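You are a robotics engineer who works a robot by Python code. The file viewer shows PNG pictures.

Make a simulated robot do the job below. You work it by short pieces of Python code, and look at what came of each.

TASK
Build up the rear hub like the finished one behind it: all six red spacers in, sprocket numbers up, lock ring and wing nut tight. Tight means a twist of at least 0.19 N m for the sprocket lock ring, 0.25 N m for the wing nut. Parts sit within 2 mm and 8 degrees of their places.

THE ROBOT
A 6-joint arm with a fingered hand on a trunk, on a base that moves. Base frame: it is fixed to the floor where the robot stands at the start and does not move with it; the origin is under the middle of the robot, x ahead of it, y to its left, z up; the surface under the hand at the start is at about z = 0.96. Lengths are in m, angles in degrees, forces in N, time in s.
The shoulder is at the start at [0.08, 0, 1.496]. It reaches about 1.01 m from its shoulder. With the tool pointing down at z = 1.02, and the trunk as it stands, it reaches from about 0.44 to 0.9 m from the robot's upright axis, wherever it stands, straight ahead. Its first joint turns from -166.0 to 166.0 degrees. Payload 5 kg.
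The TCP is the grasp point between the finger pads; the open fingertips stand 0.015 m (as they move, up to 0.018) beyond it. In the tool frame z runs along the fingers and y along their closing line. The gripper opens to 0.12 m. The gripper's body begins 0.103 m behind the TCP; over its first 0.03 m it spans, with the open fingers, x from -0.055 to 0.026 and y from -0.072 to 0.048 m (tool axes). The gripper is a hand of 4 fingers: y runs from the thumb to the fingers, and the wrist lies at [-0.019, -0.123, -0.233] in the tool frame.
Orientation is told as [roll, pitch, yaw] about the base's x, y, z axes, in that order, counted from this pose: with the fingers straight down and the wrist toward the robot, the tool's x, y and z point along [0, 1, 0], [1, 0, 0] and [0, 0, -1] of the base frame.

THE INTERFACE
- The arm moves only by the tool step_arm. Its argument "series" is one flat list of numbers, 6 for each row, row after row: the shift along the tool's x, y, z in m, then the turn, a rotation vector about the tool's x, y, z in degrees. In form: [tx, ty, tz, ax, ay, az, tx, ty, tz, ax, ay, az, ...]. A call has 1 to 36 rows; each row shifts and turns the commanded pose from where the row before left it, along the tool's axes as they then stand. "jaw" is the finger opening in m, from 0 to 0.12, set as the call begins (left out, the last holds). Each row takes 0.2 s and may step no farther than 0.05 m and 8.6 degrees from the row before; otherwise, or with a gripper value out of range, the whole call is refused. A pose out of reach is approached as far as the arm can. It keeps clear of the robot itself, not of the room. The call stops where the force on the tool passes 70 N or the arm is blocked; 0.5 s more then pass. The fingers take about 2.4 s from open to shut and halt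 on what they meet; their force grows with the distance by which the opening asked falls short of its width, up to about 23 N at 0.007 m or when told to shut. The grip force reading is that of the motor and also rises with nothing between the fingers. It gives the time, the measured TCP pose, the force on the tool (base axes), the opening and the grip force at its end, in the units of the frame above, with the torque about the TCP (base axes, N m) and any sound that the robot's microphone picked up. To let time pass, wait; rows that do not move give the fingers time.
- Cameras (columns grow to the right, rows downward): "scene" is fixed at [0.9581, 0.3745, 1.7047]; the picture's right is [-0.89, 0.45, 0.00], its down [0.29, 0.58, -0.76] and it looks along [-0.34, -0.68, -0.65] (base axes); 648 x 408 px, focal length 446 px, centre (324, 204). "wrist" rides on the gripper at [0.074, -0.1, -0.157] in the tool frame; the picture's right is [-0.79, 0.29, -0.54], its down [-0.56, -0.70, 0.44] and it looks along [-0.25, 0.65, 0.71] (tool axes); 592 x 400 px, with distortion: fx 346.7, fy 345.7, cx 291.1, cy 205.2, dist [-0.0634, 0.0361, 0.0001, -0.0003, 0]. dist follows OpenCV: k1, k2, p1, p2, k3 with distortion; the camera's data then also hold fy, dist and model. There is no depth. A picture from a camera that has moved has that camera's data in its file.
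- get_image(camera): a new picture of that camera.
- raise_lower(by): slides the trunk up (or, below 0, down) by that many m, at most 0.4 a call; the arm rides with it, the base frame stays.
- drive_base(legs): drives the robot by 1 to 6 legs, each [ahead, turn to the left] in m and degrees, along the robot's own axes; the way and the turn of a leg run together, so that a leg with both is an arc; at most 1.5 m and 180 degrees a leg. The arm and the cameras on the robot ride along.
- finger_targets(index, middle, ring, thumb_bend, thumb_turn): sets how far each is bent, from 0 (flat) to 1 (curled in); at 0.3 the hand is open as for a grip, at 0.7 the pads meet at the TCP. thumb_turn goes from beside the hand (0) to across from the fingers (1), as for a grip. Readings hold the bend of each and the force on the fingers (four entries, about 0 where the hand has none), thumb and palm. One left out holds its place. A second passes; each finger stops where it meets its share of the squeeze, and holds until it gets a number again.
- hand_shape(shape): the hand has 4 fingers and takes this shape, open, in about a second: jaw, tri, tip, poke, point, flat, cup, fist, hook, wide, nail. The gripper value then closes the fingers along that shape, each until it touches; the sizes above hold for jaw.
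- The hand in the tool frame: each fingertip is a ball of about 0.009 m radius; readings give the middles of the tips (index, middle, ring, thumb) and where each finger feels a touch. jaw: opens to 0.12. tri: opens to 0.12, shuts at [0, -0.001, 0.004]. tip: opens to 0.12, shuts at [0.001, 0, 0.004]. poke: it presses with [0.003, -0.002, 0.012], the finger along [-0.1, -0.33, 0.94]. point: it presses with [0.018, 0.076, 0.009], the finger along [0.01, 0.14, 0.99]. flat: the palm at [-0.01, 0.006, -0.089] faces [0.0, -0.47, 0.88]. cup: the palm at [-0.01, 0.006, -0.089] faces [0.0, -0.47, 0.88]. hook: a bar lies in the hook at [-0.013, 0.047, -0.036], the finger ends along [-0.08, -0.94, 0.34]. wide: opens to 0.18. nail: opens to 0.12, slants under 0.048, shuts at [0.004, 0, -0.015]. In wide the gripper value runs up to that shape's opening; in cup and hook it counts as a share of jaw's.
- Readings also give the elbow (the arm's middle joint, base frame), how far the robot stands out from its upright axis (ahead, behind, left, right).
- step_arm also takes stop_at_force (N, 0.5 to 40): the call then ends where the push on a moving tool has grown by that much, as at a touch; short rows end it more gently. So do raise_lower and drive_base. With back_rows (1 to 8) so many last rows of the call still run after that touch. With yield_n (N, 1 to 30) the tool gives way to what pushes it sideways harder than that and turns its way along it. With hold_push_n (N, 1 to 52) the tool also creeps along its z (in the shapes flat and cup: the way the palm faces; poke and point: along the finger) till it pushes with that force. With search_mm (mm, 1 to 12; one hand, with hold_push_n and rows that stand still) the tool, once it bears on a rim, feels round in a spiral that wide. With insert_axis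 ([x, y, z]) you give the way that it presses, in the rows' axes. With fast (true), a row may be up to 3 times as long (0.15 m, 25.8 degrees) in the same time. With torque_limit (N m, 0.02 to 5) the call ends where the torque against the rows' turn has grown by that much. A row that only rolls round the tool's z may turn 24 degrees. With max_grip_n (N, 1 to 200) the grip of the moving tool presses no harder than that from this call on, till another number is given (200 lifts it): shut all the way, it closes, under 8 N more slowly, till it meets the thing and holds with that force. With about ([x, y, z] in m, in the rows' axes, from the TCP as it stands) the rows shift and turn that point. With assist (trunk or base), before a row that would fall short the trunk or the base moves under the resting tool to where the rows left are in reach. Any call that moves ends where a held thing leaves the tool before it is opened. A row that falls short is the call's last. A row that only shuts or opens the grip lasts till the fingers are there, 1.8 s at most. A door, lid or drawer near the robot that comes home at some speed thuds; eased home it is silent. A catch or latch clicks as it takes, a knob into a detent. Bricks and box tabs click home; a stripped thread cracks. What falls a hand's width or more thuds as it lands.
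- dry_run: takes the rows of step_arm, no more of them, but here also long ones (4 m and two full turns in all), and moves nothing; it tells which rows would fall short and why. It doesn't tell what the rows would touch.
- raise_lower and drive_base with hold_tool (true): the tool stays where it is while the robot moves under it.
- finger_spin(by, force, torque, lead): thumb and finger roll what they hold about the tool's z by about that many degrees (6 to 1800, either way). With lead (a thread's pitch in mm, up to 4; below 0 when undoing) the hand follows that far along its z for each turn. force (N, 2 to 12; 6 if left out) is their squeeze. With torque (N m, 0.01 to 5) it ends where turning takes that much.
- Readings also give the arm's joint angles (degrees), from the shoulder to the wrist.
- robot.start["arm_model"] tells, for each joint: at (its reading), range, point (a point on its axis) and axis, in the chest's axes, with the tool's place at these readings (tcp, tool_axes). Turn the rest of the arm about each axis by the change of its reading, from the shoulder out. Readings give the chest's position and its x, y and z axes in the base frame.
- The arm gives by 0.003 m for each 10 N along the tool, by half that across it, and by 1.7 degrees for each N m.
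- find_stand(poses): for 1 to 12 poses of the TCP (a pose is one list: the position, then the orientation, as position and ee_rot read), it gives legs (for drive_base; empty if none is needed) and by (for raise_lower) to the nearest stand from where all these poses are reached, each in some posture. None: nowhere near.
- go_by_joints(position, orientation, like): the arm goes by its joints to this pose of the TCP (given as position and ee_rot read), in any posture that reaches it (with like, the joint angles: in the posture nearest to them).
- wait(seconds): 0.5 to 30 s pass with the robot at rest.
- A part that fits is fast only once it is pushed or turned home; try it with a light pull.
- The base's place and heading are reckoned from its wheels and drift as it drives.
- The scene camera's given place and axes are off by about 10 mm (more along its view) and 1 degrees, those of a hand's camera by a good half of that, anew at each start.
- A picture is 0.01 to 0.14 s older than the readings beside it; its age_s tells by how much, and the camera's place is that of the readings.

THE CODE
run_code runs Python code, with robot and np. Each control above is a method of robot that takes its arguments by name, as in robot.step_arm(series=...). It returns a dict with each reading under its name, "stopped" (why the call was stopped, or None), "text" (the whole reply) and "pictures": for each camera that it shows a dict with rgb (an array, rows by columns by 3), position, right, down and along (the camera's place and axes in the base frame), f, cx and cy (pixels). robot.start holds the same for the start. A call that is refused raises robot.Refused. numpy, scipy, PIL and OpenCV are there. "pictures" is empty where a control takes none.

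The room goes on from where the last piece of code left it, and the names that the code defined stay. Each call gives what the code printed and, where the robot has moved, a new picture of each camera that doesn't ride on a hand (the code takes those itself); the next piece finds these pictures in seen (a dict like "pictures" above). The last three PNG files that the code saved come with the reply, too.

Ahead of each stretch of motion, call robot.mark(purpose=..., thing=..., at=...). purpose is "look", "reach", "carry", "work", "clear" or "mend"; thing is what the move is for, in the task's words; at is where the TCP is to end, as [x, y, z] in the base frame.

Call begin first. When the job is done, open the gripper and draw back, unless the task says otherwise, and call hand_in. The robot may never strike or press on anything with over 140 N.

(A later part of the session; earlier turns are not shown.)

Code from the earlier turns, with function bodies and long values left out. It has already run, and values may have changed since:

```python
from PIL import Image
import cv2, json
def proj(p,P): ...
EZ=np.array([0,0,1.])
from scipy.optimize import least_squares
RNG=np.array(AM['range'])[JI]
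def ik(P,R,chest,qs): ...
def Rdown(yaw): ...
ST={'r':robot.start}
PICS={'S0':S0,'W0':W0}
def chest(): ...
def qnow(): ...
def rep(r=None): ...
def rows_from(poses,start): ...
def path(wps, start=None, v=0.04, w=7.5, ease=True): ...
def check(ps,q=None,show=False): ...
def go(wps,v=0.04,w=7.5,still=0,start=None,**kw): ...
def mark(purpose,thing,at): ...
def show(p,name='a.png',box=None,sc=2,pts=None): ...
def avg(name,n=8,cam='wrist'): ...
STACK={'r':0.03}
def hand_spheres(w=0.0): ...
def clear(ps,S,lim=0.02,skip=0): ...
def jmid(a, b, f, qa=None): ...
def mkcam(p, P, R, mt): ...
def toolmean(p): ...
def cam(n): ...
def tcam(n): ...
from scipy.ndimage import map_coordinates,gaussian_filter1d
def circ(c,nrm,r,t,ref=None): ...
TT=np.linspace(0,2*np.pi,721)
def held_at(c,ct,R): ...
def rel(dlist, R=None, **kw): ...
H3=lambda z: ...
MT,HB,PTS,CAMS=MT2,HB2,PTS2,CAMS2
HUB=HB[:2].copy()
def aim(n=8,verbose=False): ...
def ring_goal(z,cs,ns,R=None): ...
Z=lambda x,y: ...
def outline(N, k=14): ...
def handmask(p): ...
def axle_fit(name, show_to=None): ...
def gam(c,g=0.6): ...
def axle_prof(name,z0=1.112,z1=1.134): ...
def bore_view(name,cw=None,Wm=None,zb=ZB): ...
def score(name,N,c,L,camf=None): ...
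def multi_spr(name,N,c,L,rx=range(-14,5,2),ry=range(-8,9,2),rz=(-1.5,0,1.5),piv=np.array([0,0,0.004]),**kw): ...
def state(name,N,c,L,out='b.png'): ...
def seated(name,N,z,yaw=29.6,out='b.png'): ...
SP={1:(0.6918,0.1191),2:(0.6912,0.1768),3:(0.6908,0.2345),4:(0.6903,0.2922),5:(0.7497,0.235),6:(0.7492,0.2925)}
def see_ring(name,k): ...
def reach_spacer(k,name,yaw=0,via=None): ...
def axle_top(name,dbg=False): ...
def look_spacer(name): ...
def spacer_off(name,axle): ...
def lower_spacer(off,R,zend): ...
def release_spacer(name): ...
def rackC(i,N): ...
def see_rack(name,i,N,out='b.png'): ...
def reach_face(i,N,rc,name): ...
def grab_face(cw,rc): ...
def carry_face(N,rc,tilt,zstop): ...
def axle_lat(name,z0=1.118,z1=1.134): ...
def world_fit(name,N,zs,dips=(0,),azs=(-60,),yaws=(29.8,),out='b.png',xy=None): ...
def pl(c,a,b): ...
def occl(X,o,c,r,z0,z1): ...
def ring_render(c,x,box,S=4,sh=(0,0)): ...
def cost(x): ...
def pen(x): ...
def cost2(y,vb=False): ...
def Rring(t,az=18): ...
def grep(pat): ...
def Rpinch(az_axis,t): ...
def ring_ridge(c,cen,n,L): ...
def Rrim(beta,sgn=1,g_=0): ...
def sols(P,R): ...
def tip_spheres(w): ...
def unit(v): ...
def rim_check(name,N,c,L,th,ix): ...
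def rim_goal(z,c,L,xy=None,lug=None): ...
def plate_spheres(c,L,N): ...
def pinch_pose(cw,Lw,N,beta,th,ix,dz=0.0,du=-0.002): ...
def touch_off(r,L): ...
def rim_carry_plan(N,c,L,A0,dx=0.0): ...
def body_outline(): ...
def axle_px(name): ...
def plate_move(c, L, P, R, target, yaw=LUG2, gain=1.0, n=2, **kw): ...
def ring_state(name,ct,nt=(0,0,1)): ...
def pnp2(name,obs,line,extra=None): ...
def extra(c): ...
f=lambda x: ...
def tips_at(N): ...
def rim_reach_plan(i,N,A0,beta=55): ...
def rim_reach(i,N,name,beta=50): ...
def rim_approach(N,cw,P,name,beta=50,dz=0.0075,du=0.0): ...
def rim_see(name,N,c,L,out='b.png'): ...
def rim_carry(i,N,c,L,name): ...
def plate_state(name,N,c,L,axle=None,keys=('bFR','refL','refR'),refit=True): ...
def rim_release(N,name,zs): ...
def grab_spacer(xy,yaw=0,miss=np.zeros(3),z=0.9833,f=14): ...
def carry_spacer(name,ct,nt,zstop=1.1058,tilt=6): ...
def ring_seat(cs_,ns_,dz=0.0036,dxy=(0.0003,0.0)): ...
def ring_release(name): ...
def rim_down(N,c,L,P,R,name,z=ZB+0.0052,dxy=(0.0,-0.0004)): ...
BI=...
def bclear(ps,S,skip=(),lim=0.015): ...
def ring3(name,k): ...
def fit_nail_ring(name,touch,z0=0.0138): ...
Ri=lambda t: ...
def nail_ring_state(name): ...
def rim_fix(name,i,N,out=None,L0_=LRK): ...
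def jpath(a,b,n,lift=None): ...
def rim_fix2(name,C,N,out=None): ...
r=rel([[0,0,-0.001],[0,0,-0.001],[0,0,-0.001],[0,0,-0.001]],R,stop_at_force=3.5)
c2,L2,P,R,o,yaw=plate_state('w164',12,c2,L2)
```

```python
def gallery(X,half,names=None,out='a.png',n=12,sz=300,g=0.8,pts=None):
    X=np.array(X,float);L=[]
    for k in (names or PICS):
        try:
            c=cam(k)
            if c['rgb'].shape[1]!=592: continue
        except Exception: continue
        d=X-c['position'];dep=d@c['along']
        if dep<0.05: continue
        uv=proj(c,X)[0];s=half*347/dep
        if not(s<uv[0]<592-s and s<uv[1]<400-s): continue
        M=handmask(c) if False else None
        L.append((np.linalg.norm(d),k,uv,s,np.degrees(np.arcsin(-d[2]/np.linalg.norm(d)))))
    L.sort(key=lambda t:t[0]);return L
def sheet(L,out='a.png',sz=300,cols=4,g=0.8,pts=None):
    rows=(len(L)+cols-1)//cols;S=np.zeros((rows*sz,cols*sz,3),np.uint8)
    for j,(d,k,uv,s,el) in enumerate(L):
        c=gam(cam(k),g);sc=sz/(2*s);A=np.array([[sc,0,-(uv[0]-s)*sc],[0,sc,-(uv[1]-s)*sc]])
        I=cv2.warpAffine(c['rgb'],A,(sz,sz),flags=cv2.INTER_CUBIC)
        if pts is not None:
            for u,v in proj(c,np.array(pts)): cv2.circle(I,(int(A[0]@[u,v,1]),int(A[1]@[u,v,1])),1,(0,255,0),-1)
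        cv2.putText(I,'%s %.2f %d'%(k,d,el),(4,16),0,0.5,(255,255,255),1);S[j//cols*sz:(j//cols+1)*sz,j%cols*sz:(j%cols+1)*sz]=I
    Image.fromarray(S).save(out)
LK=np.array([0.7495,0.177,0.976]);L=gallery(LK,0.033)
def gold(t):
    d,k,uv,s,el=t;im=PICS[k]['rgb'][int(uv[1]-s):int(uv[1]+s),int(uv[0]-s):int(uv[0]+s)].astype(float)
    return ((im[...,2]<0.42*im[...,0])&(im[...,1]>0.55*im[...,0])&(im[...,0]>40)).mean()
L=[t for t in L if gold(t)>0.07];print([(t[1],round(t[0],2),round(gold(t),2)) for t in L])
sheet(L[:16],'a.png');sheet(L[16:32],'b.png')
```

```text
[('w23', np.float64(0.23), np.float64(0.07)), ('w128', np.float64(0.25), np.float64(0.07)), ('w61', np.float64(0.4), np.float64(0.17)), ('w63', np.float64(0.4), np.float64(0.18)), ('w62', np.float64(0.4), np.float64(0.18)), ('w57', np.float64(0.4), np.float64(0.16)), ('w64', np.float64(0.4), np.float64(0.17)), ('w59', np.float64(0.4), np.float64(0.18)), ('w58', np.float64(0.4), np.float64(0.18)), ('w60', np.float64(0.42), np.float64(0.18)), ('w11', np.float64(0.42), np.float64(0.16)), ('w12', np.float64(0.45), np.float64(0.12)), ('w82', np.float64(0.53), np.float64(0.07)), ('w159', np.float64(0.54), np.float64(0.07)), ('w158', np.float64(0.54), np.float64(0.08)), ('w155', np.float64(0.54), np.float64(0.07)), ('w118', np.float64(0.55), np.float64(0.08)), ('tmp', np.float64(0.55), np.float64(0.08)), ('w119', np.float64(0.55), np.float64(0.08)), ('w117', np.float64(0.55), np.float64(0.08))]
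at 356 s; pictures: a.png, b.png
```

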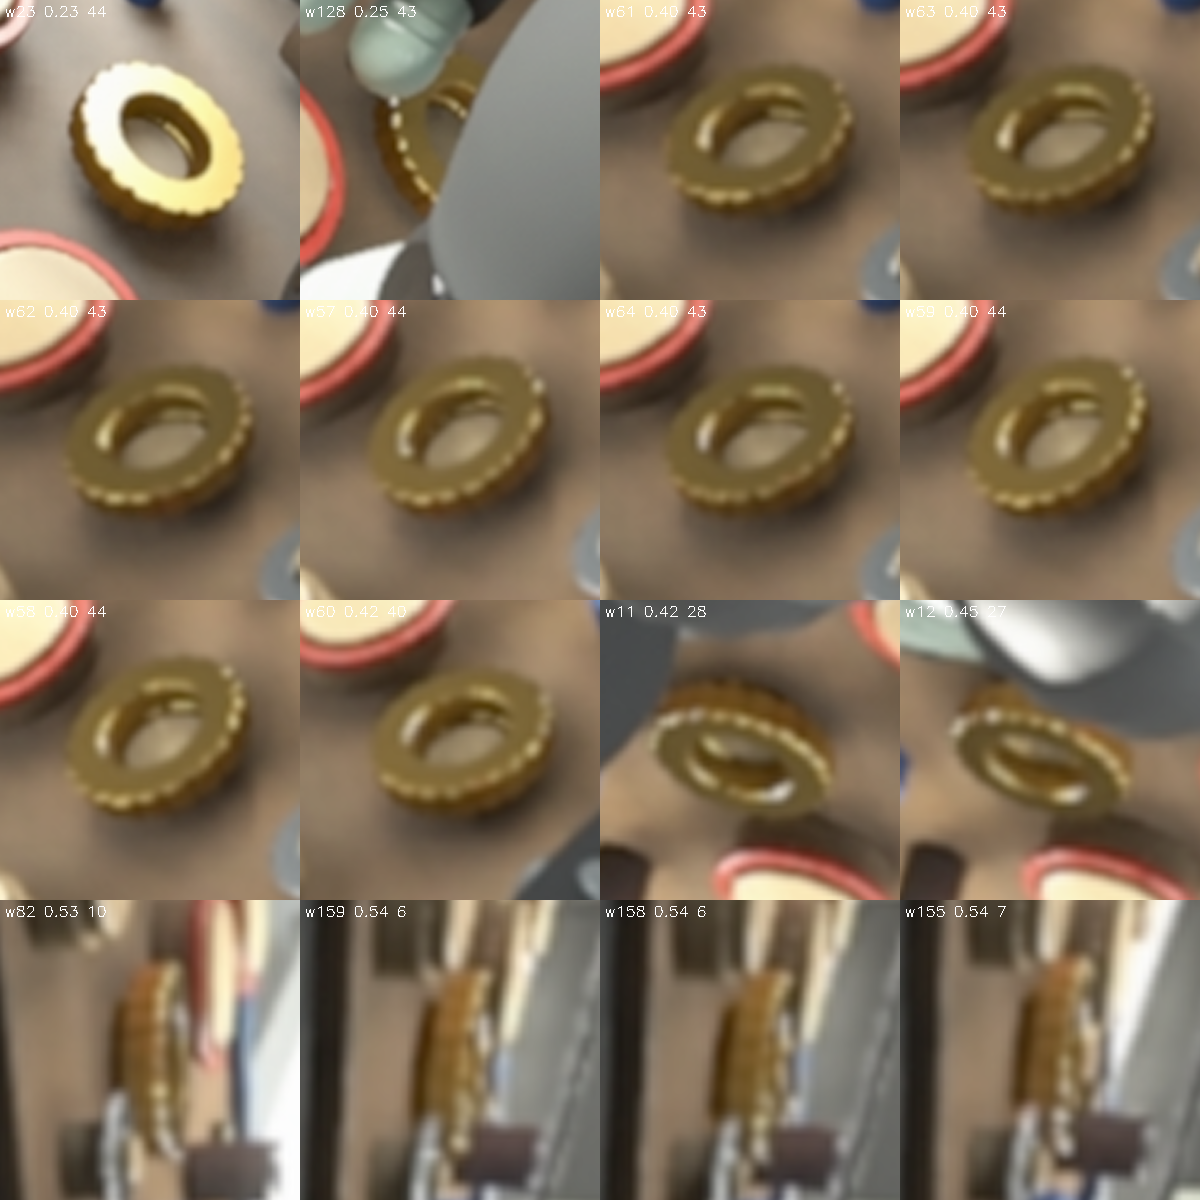

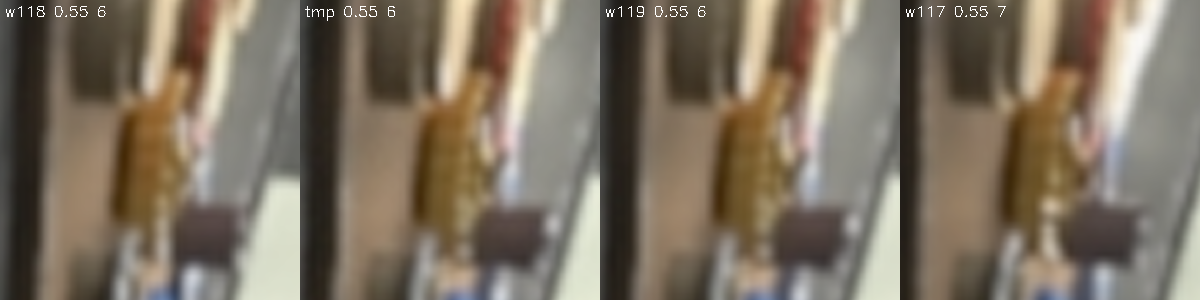

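```python
def edge_fit(name,x0,circles,L=4,free=(0,1,2),camf=None,chan=None,thr=6,it=3,normal=EZ):
    # circles: list of (dz, radius, mask fn or None) about x0; returns the fitted centre
    c=camf or cam(name);G=c['rgb'].astype(float);G=G.mean(2) if chan is None else G@np.array(chan,float);x=np.array(x0,float);free=list(free)
    for k in range(it):
        Lw=L if k==0 else max(2,L/2);D=[]
        for dz,r,fn in circles:
            X=circ(x+np.array(normal)*dz,normal,r,TT[:-1:8]);O=X-x;uv=proj(c,X);tg=np.roll(uv,-1,0)-np.roll(uv,1,0);nr=np.stack([tg[:,1],-tg[:,0]],1);nr/=np.linalg.norm(nr,axis=1)[:,None]
            s=np.arange(-Lw,Lw+.01,0.2);pr=map_coordinates(G,[uv[:,1,None]+s*nr[:,1,None],uv[:,0,None]+s*nr[:,0,None]],order=3,mode='nearest')
            gr=np.abs(gaussian_filter1d(pr,2,order=1,axis=1))*5;j=np.argmax(gr*np.exp(-(s/Lw)**2/2),1);gm=gr[np.arange(len(j)),j];ok=(gm>thr)&(j>0)&(j<len(s)-1)
            if fn is not None: ok&=fn(X,uv,c)
            D.append((O[ok],(uv+s[j,None]*nr)[ok],nr[ok]))
        O,T_,N_=[np.concatenate([d[i] for d in D]) for i in range(3)]
        def f(y):
            z=x.copy();z[free]=y;return ((proj(c,z+O)-T_)*N_).sum(1)
        so=least_squares(f,x[free],x_scale=0.001,loss='cauchy',f_scale=0.6);x[free]=so.x
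    return x,len(O),np.median(np.abs(so.fun))
for n in ('w23','w57','w60','w11'):
    for z in (0.978,0.981):
        x,k,m=edge_fit(n,[0.7495,0.177,z],[(0,0.0195,None),(0,0.0105,None)],free=(0,1));print(n,x,k,round(m,2))
X0=np.array([0.750,0.177,0.980])
L=[t for t in gallery(X0,0.03) if t[1] in('w23','w57','w11','w158','w82','w60')]
sheet(L,'a.png',400,3,pts=np.r_[circ(X0,EZ,0.0195,TT[::15]),circ(X0,EZ,0.0105,TT[::20]),circ(X0-[0,0,0.008],EZ,0.0195,TT[::15])])
```

```text
w23 [0.7538 0.176  0.978 ] 180 0.65
w23 [0.7508 0.1763 0.981 ] 180 0.5
w57 [0.7536 0.1792 0.978 ] 164 0.33
w57 [0.753  0.1763 0.981 ] 166 0.25
w60 [0.7531 0.179  0.978 ] 164 0.3
w60 [0.7526 0.1756 0.981 ] 163 0.21
w11 [0.752  0.1791 0.978 ] 178 0.33
w11 [0.7501 0.174  0.981 ] 174 0.3
at 356 s; pictures: a.png
```

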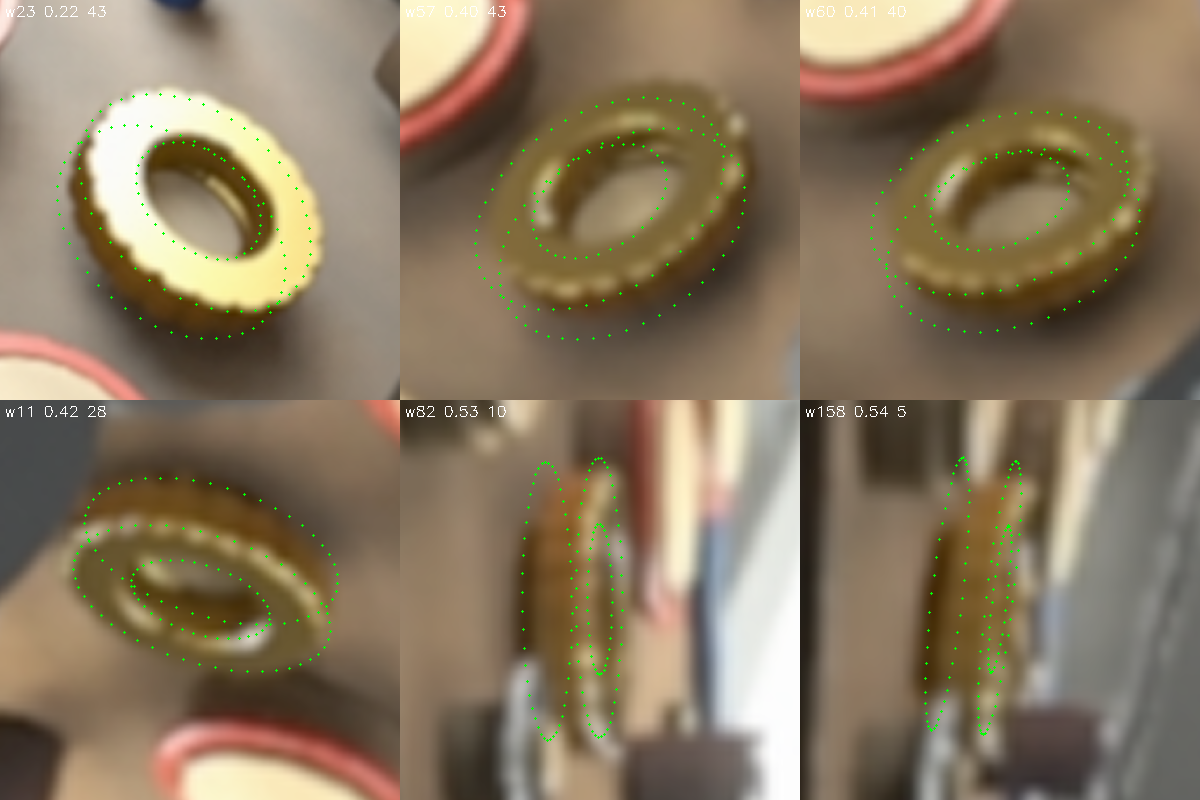

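```python
BI['p5']=(*SP[5],0.021,0.982);LK=np.array([0.751,0.176])
for yaw in (-50,-40,-30,-20,0,20,30,40,50,60):
    print(yaw,end=' ');bclear([(np.r_[LK,0.983]-Rdown(yaw)@[0.0003,0.001,0],Rdown(yaw))],hand_spheres(0.045),skip=('lock',))
ch=chest();q=qnow()
for z in (1.115,1.13,1.16):
    out=[]
    for sgn in (1,-1):
        q,_=ik(H3(z),Rdown(0),ch,qnow())
        for y in np.arange(0,181,15)*sgn:
            q,e=ik(H3(z),Rdown(y),ch,q);out.append((y,q.round(0),round(e,1)))
    print(z)
    for o in sorted(out,key=lambda t:t[0]):
        if z==1.115 or o[0]%45==0: print('  ',o)
print(RNG)
```

```text
-50 {'washer': (8.5, 0), 'wing': (8.4, 0), 'wingA': (7.5, 0), 'p2': (14.0, 0), 'p5': (8.1, 0)}
-40 {'washer': (12.9, 0), 'wing': (9.4, 0), 'wingA': (3.1, 0), 'p2': (8.5, 0), 'p5': (13.6, 0)}
-30 {'wing': (9.9, 0), 'wingA': (2.3, 0), 'p2': (3.5, 0)}
-20 {'wing': (8.5, 0), 'wingA': (5.3, 0), 'p2': (-0.7, 0)}
0 {'cap': (7.5, 0), 'wing': (13.0, 0), 'wingA': (2.5, 0), 'p2': (-4.2, 0)}
20 {'cap': (6.5, 0), 'wingA': (11.8, 0), 'p2': (0.3, 0)}
30 {'cap': (9.1, 0), 'p2': (4.7, 0), 'p5': (9.6, 0)}
40 {'cap': (6.1, 0), 'p2': (9.9, 0), 'p5': (4.4, 0)}
50 {'cap': (5.9, 0), 'p5': (0.0, 0)}
60 {'washer': (10.9, 0), 'cap': (8.3, 0), 'p5': (-3.0, 0)}
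1.115
   (np.int64(-180), array([   3.,   38.,   73.,   -4., -148.,  174.]), np.float64(0.0))
   (np.int64(-165), array([   0.,   37.,   76.,  -17., -147.,  153.]), np.float64(0.0))
   (np.int64(-150), array([  -2.,   35.,   80.,  -29., -145.,  133.]), np.float64(0.0))
   (np.int64(-135), array([  -5.,   31.,   85.,  -38., -140.,  115.]), np.float64(0.0))
   (np.int64(-120), array([  -7.,   28.,   92.,  -43., -135.,  100.]), np.float64(0.0))
   (np.int64(-105), array([  -8.,   24.,   98.,  -45., -129.,   86.]), np.float64(0.0))
   (np.int64(-90), array([  -8.,   20.,  105.,  -44., -122.,   73.]), np.float64(0.0))
   (np.int64(-75), array([  -8.,   16.,  111.,  -41., -115.,   61.]), np.float64(0.0))
   (np.int64(-60), array([  -6.,   12.,  116.,  -35., -108.,   49.]), np.float64(0.0))
   (np.int64(-45), array([  -3.,    9.,  120.,  -27., -102.,   36.]), np.float64(0.0))
   (np.int64(-30), array([  1.,   7., 123., -17., -97.,  22.]), np.float64(0.0))
   (np.int64(-15), array([  6.,   7., 124.,  -5., -94.,   7.]), np.float64(0.0))
   (np.int64(0), array([ 11.,   7., 123.,   7., -94.,  -9.]), np.float64(0.0))
   (np.int64(0), array([ 11.,   7., 123.,   7., -94.,  -9.]), np.float64(0.0))
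   (np.int64(15), array([ 16.,   9., 120.,  18., -96., -23.]), np.float64(0.0))
   (np.int64(30), array([  19.,   12.,  116.,   27., -101.,  -37.]), np.float64(0.0))
   (np.int64(45), array([  20.,   16.,  111.,   35., -106.,  -49.]), np.float64(0.0))
   (np.int64(60), array([  21.,   20.,  105.,   40., -112.,  -61.]), np.float64(0.0))
   (np.int64(75), array([  20.,   24.,   98.,   43., -118.,  -73.]), np.float64(0.0))
   (np.int64(90), array([  19.,   28.,   92.,   44., -124.,  -85.]), np.float64(0.0))
   (np.int64(105), array([  17.,   32.,   85.,   42., -130.,  -98.]), np.float64(0.0))
   (np.int64(120), array([  15.,   35.,   80.,   38., -136., -112.]), np.float64(0.0))
   (np.int64(135), array([  12.,   37.,   75.,   31., -140., -128.]), np.float64(0.0))
   (np.int64(150), array([   9.,   39.,   73.,   22., -144., -145.]), np.float64(0.0))
   (np.int64(165), array([   6.,   39.,   72.,   10., -147., -165.]), np.float64(0.0))
   (np.int64(180), array([   3.,   38.,   73.,   -4., -148., -186.]), np.float64(0.0))
1.13
   (np.int64(-180), array([   3.,   39.,   74.,   -4., -150.,  174.]), np.float64(0.0))
   (np.int64(-135), array([  -5.,   32.,   87.,  -39., -142.,  113.]), np.float64(0.0))
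   (np.int64(-90), array([  -8.,   21.,  106.,  -45., -123.,   71.]), np.float64(0.0))
   (np.int64(-45), array([  -3.,   11.,  122.,  -27., -104.,   34.]), np.float64(0.0))
   (np.int64(0), array([ 11.,   9., 124.,   7., -96.,  -8.]), np.float64(0.0))
   (np.int64(0), array([ 11.,   9., 124.,   7., -96.,  -8.]), np.float64(0.0))
   (np.int64(45), array([  20.,   17.,  112.,   35., -108.,  -48.]), np.float64(0.0))
   (np.int64(90), array([  19.,   29.,   93.,   45., -126.,  -83.]), np.float64(0.0))
   (np.int64(135), array([  12.,   38.,   77.,   32., -142., -126.]), np.float64(0.0))
   (np.int64(180), array([   3.,   39.,   74.,   -4., -150., -186.]), np.float64(0.0))
1.16
   (np.int64(-180), array([   3.,   41.,   77.,   -4., -154.,  173.]), np.float64(0.0))
   (np.int64(-135), array([  -5.,   34.,   89.,  -43., -145.,  109.]), np.float64(0.0))
   (np.int64(-90), array([  -8.,   23.,  108.,  -48., -126.,   67.]), np.float64(0.0))
   (np.int64(-45), array([  -3.,   13.,  124.,  -28., -108.,   32.]), np.float64(0.0))
   (np.int64(0), array([  11.,   12.,  127.,    7., -102.,   -8.]), np.float64(0.0))
   (np.int64(0), array([  11.,   12.,  127.,    7., -102.,   -8.]), np.float64(0.0))
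   (np.int64(45), array([  20.,   20.,  114.,   36., -112.,  -45.]), np.float64(0.0))
   (np.int64(90), array([  19.,   31.,   95.,   47., -129.,  -80.]), np.float64(0.0))
   (np.int64(135), array([  12.,   39.,   79.,   35., -146., -122.]), np.float64(0.0))
   (np.int64(180), array([   3.,   41.,   77.,   -4., -154., -187.]), np.float64(0.0))
[[-164.  164.]
 [ -66.  124.]
 [   2.  147.]
 [-164.  164.]
 [-115.  115.]
 [-172.  172.]]
at 356 s; pictures: none, as the robot has not moved
```

```python
yaw=35;A0=aim();end=(np.r_[LK,1.004]-Rdown(yaw)@[0.0003,0.002,0],Rdown(yaw));Rm=jmid(A0,end,[0.35,0.8]);P=A0[0]
wps=[(P*0.6+end[0]*0.4+[-0.006,0,0.045],Rm[0]),(P*0.12+end[0]*0.88+[-0.002,0,0.04],Rm[1]),end]
ps=path(wps,A0,v=0.04,w=8);assert check(ps);clear(ps[:-2],hand_spheres(0.046),0.02);bclear(ps,hand_spheres(0.046))
mark('reach','lock ring',[*LK,0.983])
ST['r']=robot.hand_shape(shape='tri')
r=rep(robot.step_arm(series=rows_from(ps,A0)+[0.]*6,jaw=0.044));p=avg('w166',6);P,R=toolmean(p);print('aim miss',P-end[0])
x,k,m=edge_fit('w166',[*LK,0.981],[(0,0.0195,None),(0,0.0105,None)],free=(0,1));print(x,k,m)
x3,k,m=edge_fit('w166',x,[(0,0.0195,None),(0,0.0105,None)],L=3);print(x3,k,m)
show(gam(cam('w166'),0.8),'a.png',(200,190,360,350),6,pts=np.r_[circ(x,EZ,0.0195,TT[::10]),circ(x,EZ,0.0105,TT[::15]),circ(x-[0,0,0.008],EZ,0.0195,TT[::10])])
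show(gam(cam('w166'),0.8),'b.png',None,2)
```

```text
rows 10 margin [157.  69.  18. 147.  12. 145.] err 0.0 maxstep [2. 1. 5. 4. 6. 7.] end [ -7.   3. 108.  17. -78. -27.]
clear {'hub': (0.0152, 0)}
{'lock': (13.3, 9), 'p5': (14.9, 9)}
t 359.7 P [0.7454 0.1755 1.0044] rpy [ 0.1  0.2 35.3] F [-0.6  0.5 -0.1] T [0.005 0.013 0.02 ] w 0.0444 gf 0.1 ff [0.1, 0.0, 0.1, 0.1, 0.1, 0.0] q [-7.0, 3.0, 0.0, 108.1, 16.9, -78.2, -26.7] stop None 
aim miss [-0.003   0.0007  0.0006]
[0.7515 0.1768 0.981 ] 169 0.5842030412116853
[0.7475 0.1763 0.9862] 169 0.39494471124817504
at 360 s; pictures: scene, a.png, b.png
```

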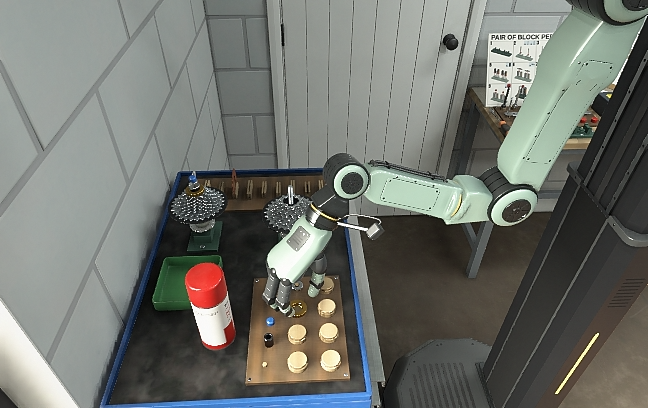

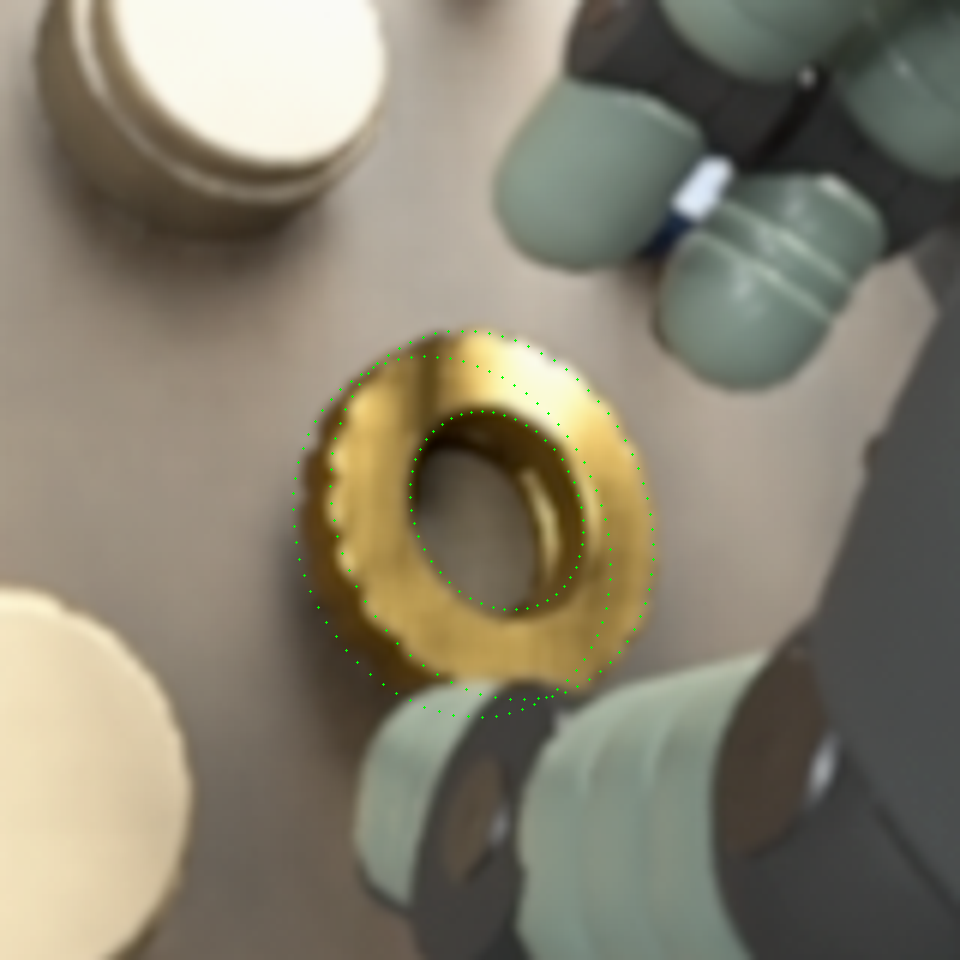

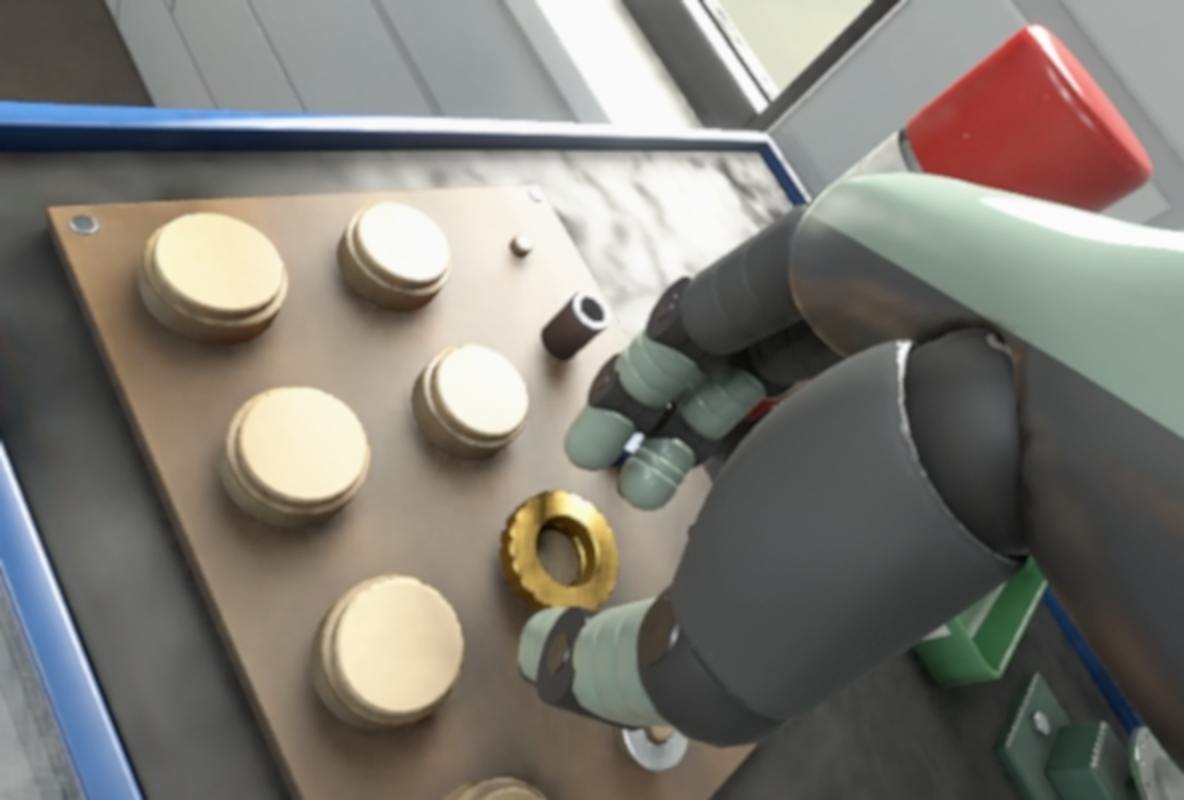

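```python
A0=aim();miss=P-A0[0];xy=np.array([0.7513,0.1767])
tg=(np.r_[xy,0.9845]-Rdown(yaw)@[0.0003,0.001,0]-0.5*miss*[1,1,0],Rdown(yaw))
r=go([(tg[0]+[0,0,0.011],tg[1]),tg],v=0.008,w=4,start=A0,still=1)
p=avg('w167',6);P,R=toolmean(p)
x,k,m=edge_fit('w167',[*xy,0.981],[(0,0.0195,None),(0,0.0105,None)],free=(0,1));print(x,k,m,'tool',R.T@(x-P))
show(gam(cam('w167'),0.8),'a.png',(200,190,360,350),6,pts=np.r_[circ(x,EZ,0.0195,TT[::10]),circ(x,EZ,0.0105,TT[::15]),circ(x-[0,0,0.007],EZ,0.0195,TT[::10])])
```

```text
rows 4 margin [157.  69.  40. 147.  38. 145.] err 0.0 maxstep [0. 0. 1. 0. 1. 0.] end [ -7.   3. 105.  17. -75. -27.]
t 360.8 P [0.7501 0.1751 0.9842] rpy [ 0.1  0.2 35.2] F [ 0.2 -0.5 -0.6] T [-0.001 -0.022 -0.01 ] w 0.0444 gf 0.1 ff [0.1, 0.0, 0.1, 0.1, 0.1, 0.0] q [-7.0, 2.9, 0.0, 104.7, 17.1, -74.8, -27.7] stop None 
[0.7514 0.1766 0.981 ] 171 0.5826931482444468 tool [0.0001 0.0015 0.0036]
at 361 s; pictures: scene, a.png
```

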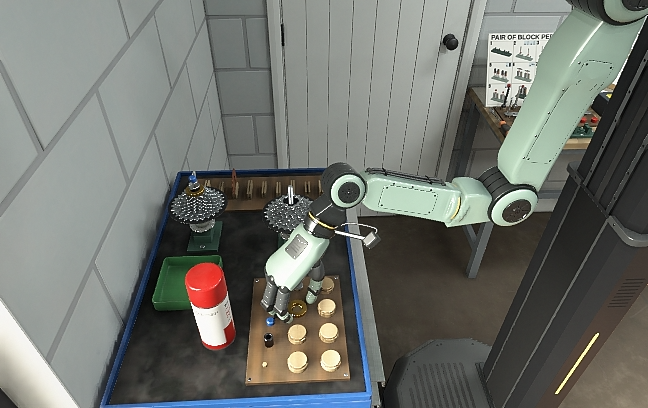

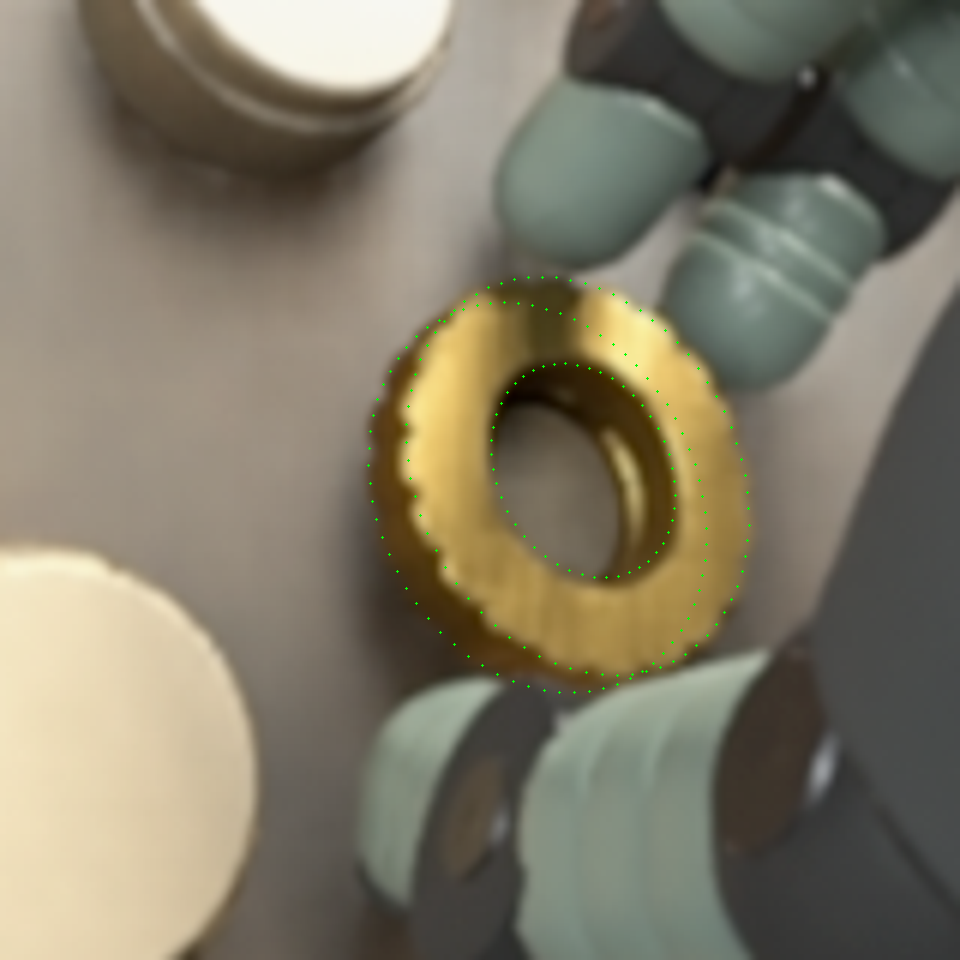

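```python
r=rep(robot.step_arm(series=[0.]*18,jaw=0.0,max_grip_n=14));print(r['fingertips'],r.get('touch'))
p=avg('w168',6);P,R=toolmean(p);c=tcam('w168')
M=handmask(c);notH=lambda X,uv,c_:M[np.clip(uv[:,1].astype(int),0,399),np.clip(uv[:,0].astype(int),0,591)]==0
x,k,m=edge_fit('w168',[0.0001,0.0015,0.0036],[(0,0.0192,None),(0,0.0108,None)],free=(0,1),camf=c);print(x,k,m)
show(gam(c,0.8),'a.png',(200,190,360,350),6,pts=np.r_[circ(x,EZ,0.0192,TT[::10]),circ(x,EZ,0.0108,TT[::15]),circ(x+[0,0,0.007],EZ,0.0192,TT[::10])])
```

```text
t 362.7 P [0.7505 0.1752 0.9845] rpy [ 0.1  0.2 35.2] F [-0.1 -0.4  0.3] T [-0.012  0.027  0.04 ] w 0.0322 gf 14.2 ff [6.4, 5.2, 0.1, 0.0, 12.0, 0.1] q [-7.0, 2.9, 0.0, 104.7, 17.1, -74.8, -27.7] stop None 
[[0.0117, 0.0239, 0.0043], [-0.0122, 0.0248, 0.0035], [-0.033, -0.0053, -0.076], [0.0007, -0.0253, 0.003]] [[0.0088, 0.0192, 0.0048], [-0.0087, 0.0182, 0.0037], None, [0.0003, -0.0192, 0.0028]]
[-0.0001 -0.      0.0036] 158 0.5711102980696617
at 363 s; pictures: scene, a.png
```

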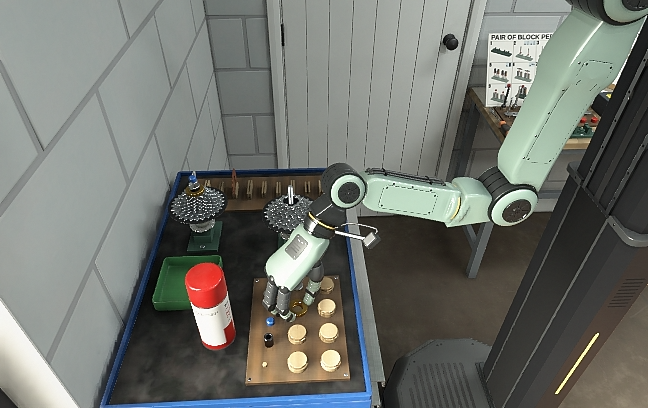

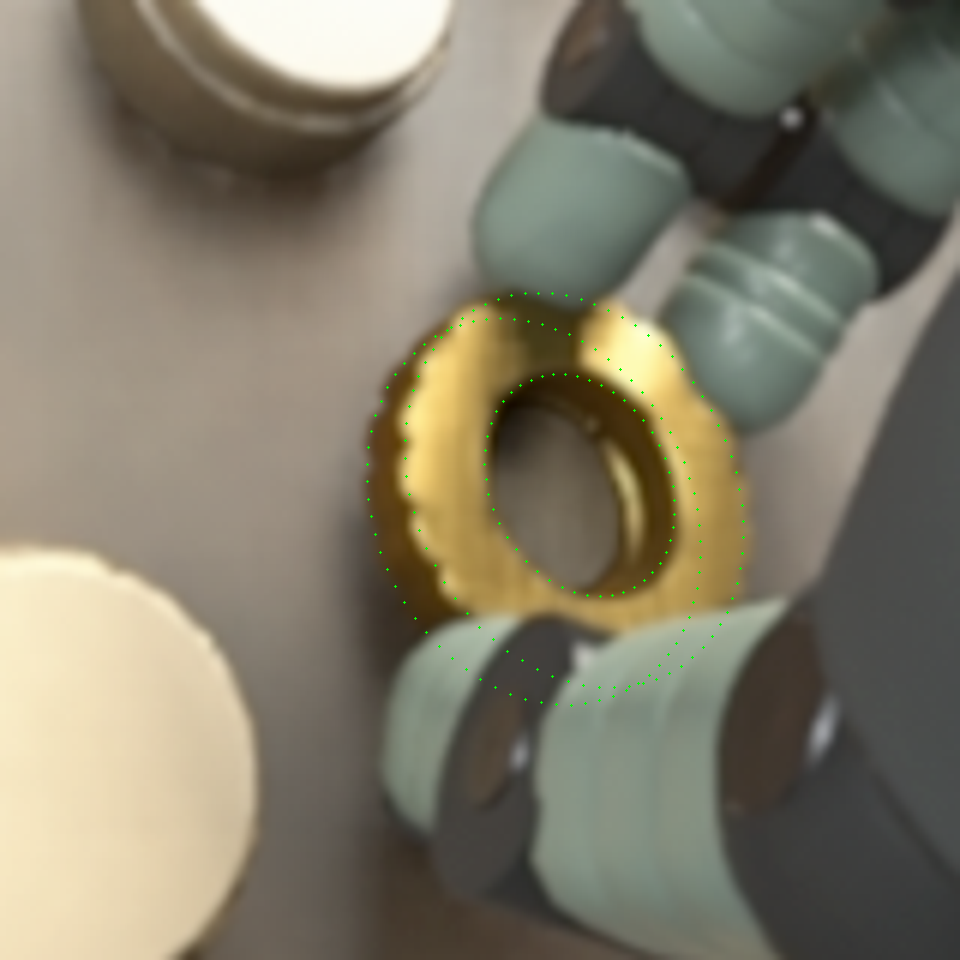

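```python
ct=np.array([0.0,0.0004,0.003]);A0=aim();P=A0[0];BI.pop('lock')
hp=lambda z,yw,d=(0,0):held_at(H3(z)+[d[0],d[1]-0.0005,0],ct,Rdown(yw))
d=np.r_[HUB,0]-np.r_[P[:2],0]
wps=[(P+[0,0,0.016],A0[1]),(P+d*0.06+[0,0,0.06],Rdown(35)),(P+d*0.40+[0,0,1.142-P[2]],Rdown(36)),(P+d*0.78+[0,0,1.172-P[2]],Rdown(38)),hp(1.163,40),hp(1.14,48),hp(1.1185,57)]
ps=[(P+[0,0,0.005],A0[1])];ps+=path(wps[:5],ps[-1],v=0.038);ps+=path(wps[5:],ps[-1],v=0.014)
assert check(ps);clear(ps[3:],hand_spheres(0.034),0.012)
S_=np.array([np.r_[ct+[rr*np.cos(a),rr*np.sin(a),zz],0.0005] for a in np.linspace(0,6.28,24) for rr,zz in((0.02,0.007),(0.014,0.013),(0.0105,0.013))]);clear(ps[3:],S_,0.012)
mark('carry','lock ring',H3(1.117))
r=rep(robot.step_arm(series=rows_from(ps,A0)+[0.]*6));print(r['fingertips'],r.get('touch'))
p=avg('w169',6);P,R=toolmean(p);print('miss',P-ps[-1][0]);c=tcam('w169')
x,k,m=edge_fit('w169',ct,[(0,0.0192,None),(0,0.0108,None)],free=(0,1),camf=c);print(x,k,m)
show(gam(cam('w169'),0.8),'a.png',(200,190,360,350),6,pts=np.r_[circ(P+R@x,EZ,0.0192,TT[::10]),circ(H3(1.1386),EZ,0.005,TT[::20]),circ(H3(1.10),EZ,0.0143,TT[::15])])
show(gam(cam('w169'),0.8),'b.png',None,2)
avg('Stmp',6,'scene');show(gam(cam('Stmp'),0.8),'c.png',(266,174,316,224),18)
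```

```text
rows 15 margin [143.  69.  25. 125.   3. 114.] err 0.0 maxstep [5. 3. 4. 3. 6. 5.] end [  21.   20.  106.   39. -112.  -58.]
clear {'hub': (0.006, 11)}
clear {'hub': (0.003, 11)}
t 366.1 P [ 0.7601 -0.0143  1.1235] rpy [ 0.  -0.1 57.2] F [-0.1 -0.   0.5] T [-0.001 -0.022 -0.04 ] w 0.032 gf 14.1 ff [6.3, 6.1, 0.1, 0.0, 12.1, 0.0] q [21.0, 19.8, 0.0, 106.4, 39.5, -111.8, -58.2] stop None 
[[0.0117, 0.0239, 0.0043], [-0.0109, 0.0254, 0.0051], [-0.0326, -0.005, -0.0783], [0.0007, -0.0253, 0.003]] [[0.0092, 0.0182, 0.0052], [-0.0087, 0.0188, 0.0036], None, [0.0006, -0.0192, 0.0031]]
miss [-0.0008  0.0012  0.0015]
[0.0003 0.0004 0.003 ] 146 0.595618238610228
at 366 s; pictures: scene, a.png, b.png, c.png
```

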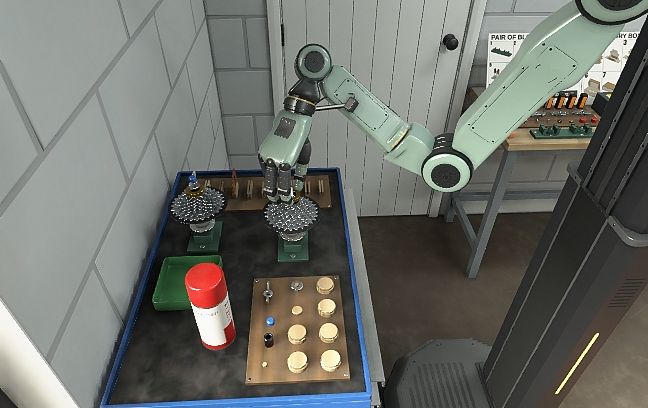

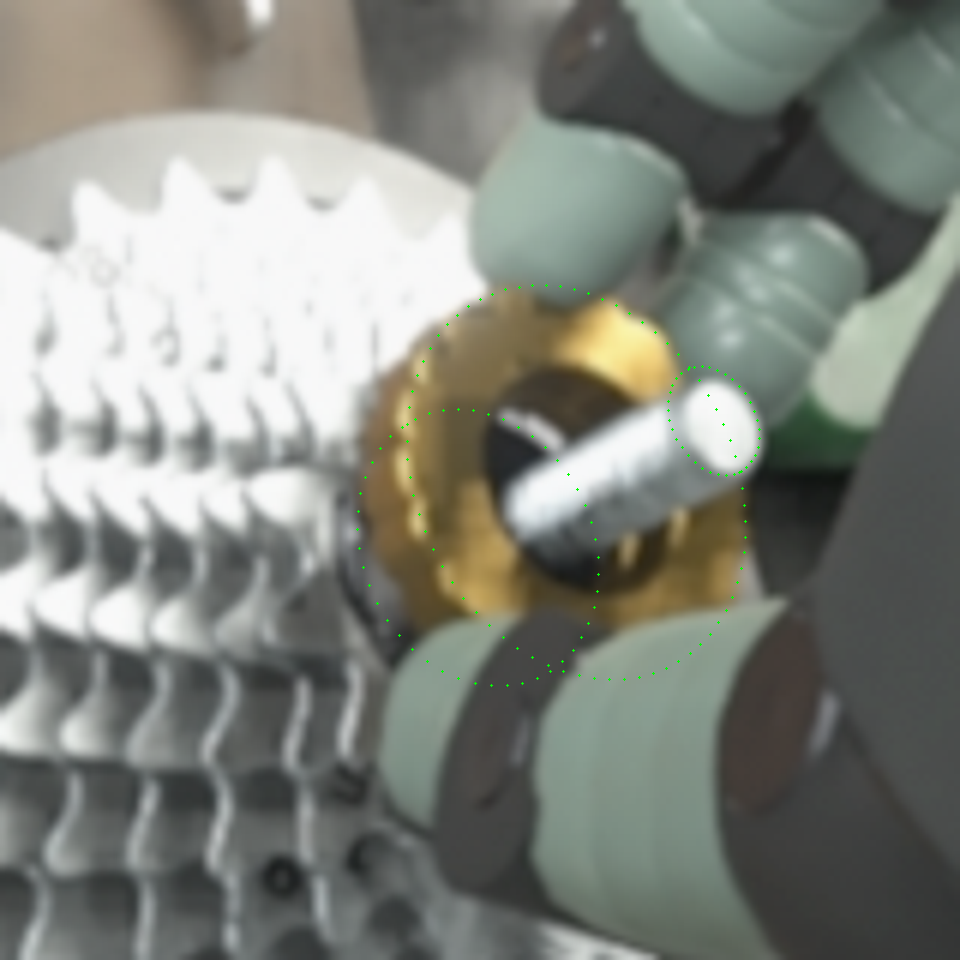

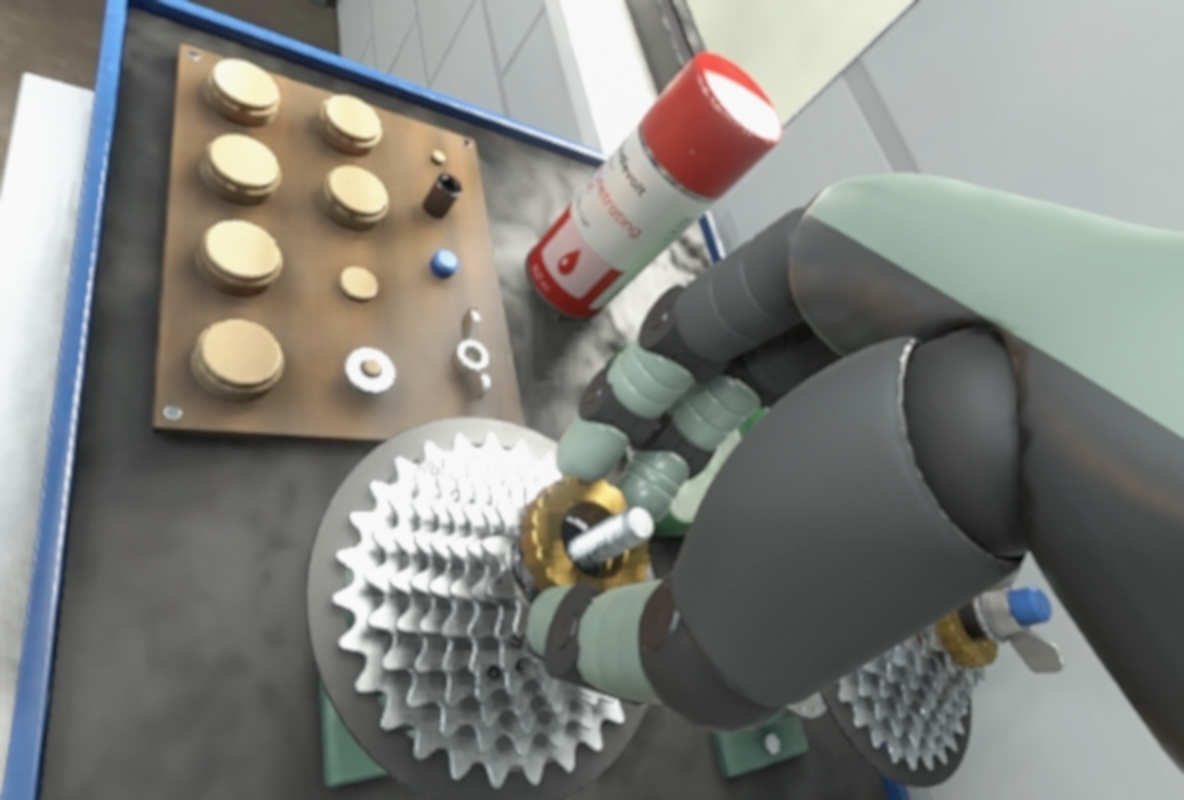

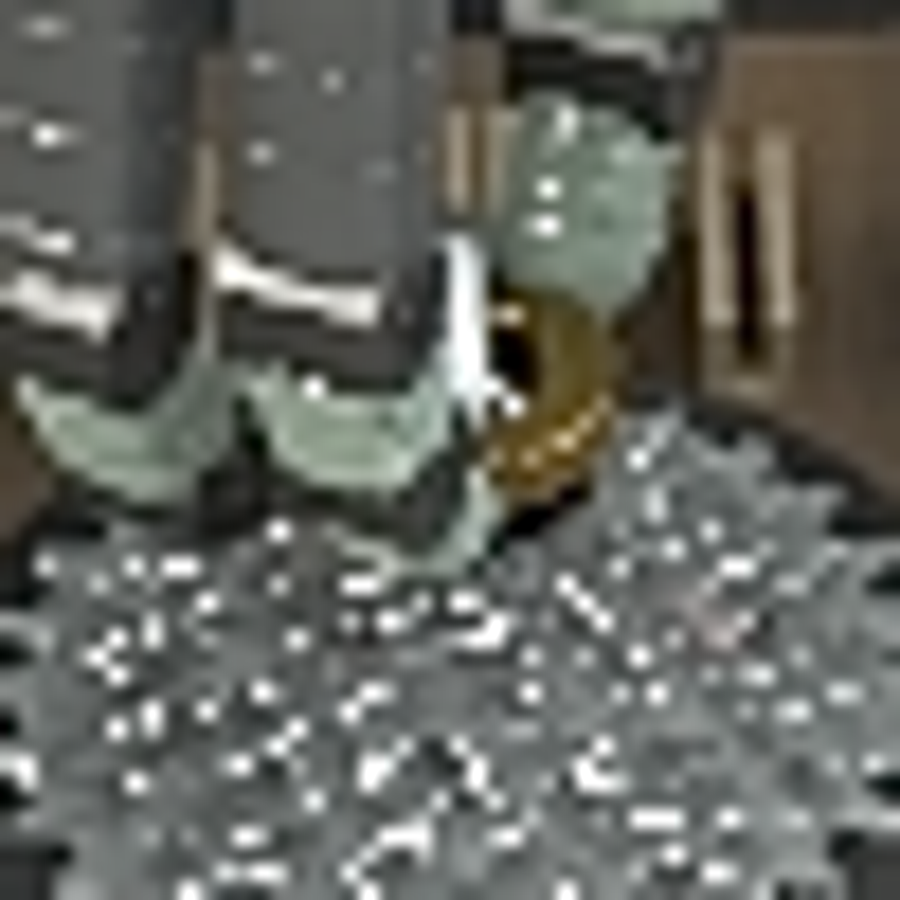

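```python
def axle_tool(name,z=1.1386):
    P,R=toolmean(PICS[name]);c=mkcam(PICS[name],P,R,MT);x=H3(z)
    u=np.array(axle_px(name));X=least_squares(lambda y:proj(c,np.r_[y,z])[0]-u,HUB,x_scale=0.001).x
    print(name,'axle px',u.round(1),'seen at HUB+',((X-HUB)*1000).round(1),'tcp-axle',((P[:2]-X)*1000).round(1));return np.r_[X,z],P,R
X,P,R=axle_tool('w169');print('ring-axle',((P+R@x-X)*1000).round(1))
show(gam(cam('w169'),1.0),'a.png',(300,245,340,285),20,pts=np.r_[circ(X,EZ,0.005,TT[::20]),circ(X,EZ,0.0039,TT[::20])])
```

```text
w169 axle px [319.1 259.1] seen at HUB+ [0.5 0.2] tcp-axle [-1.4  0.2]
ring-axle [ -1.4   0.7 -18.5]
at 366 s; pictures: a.png
```

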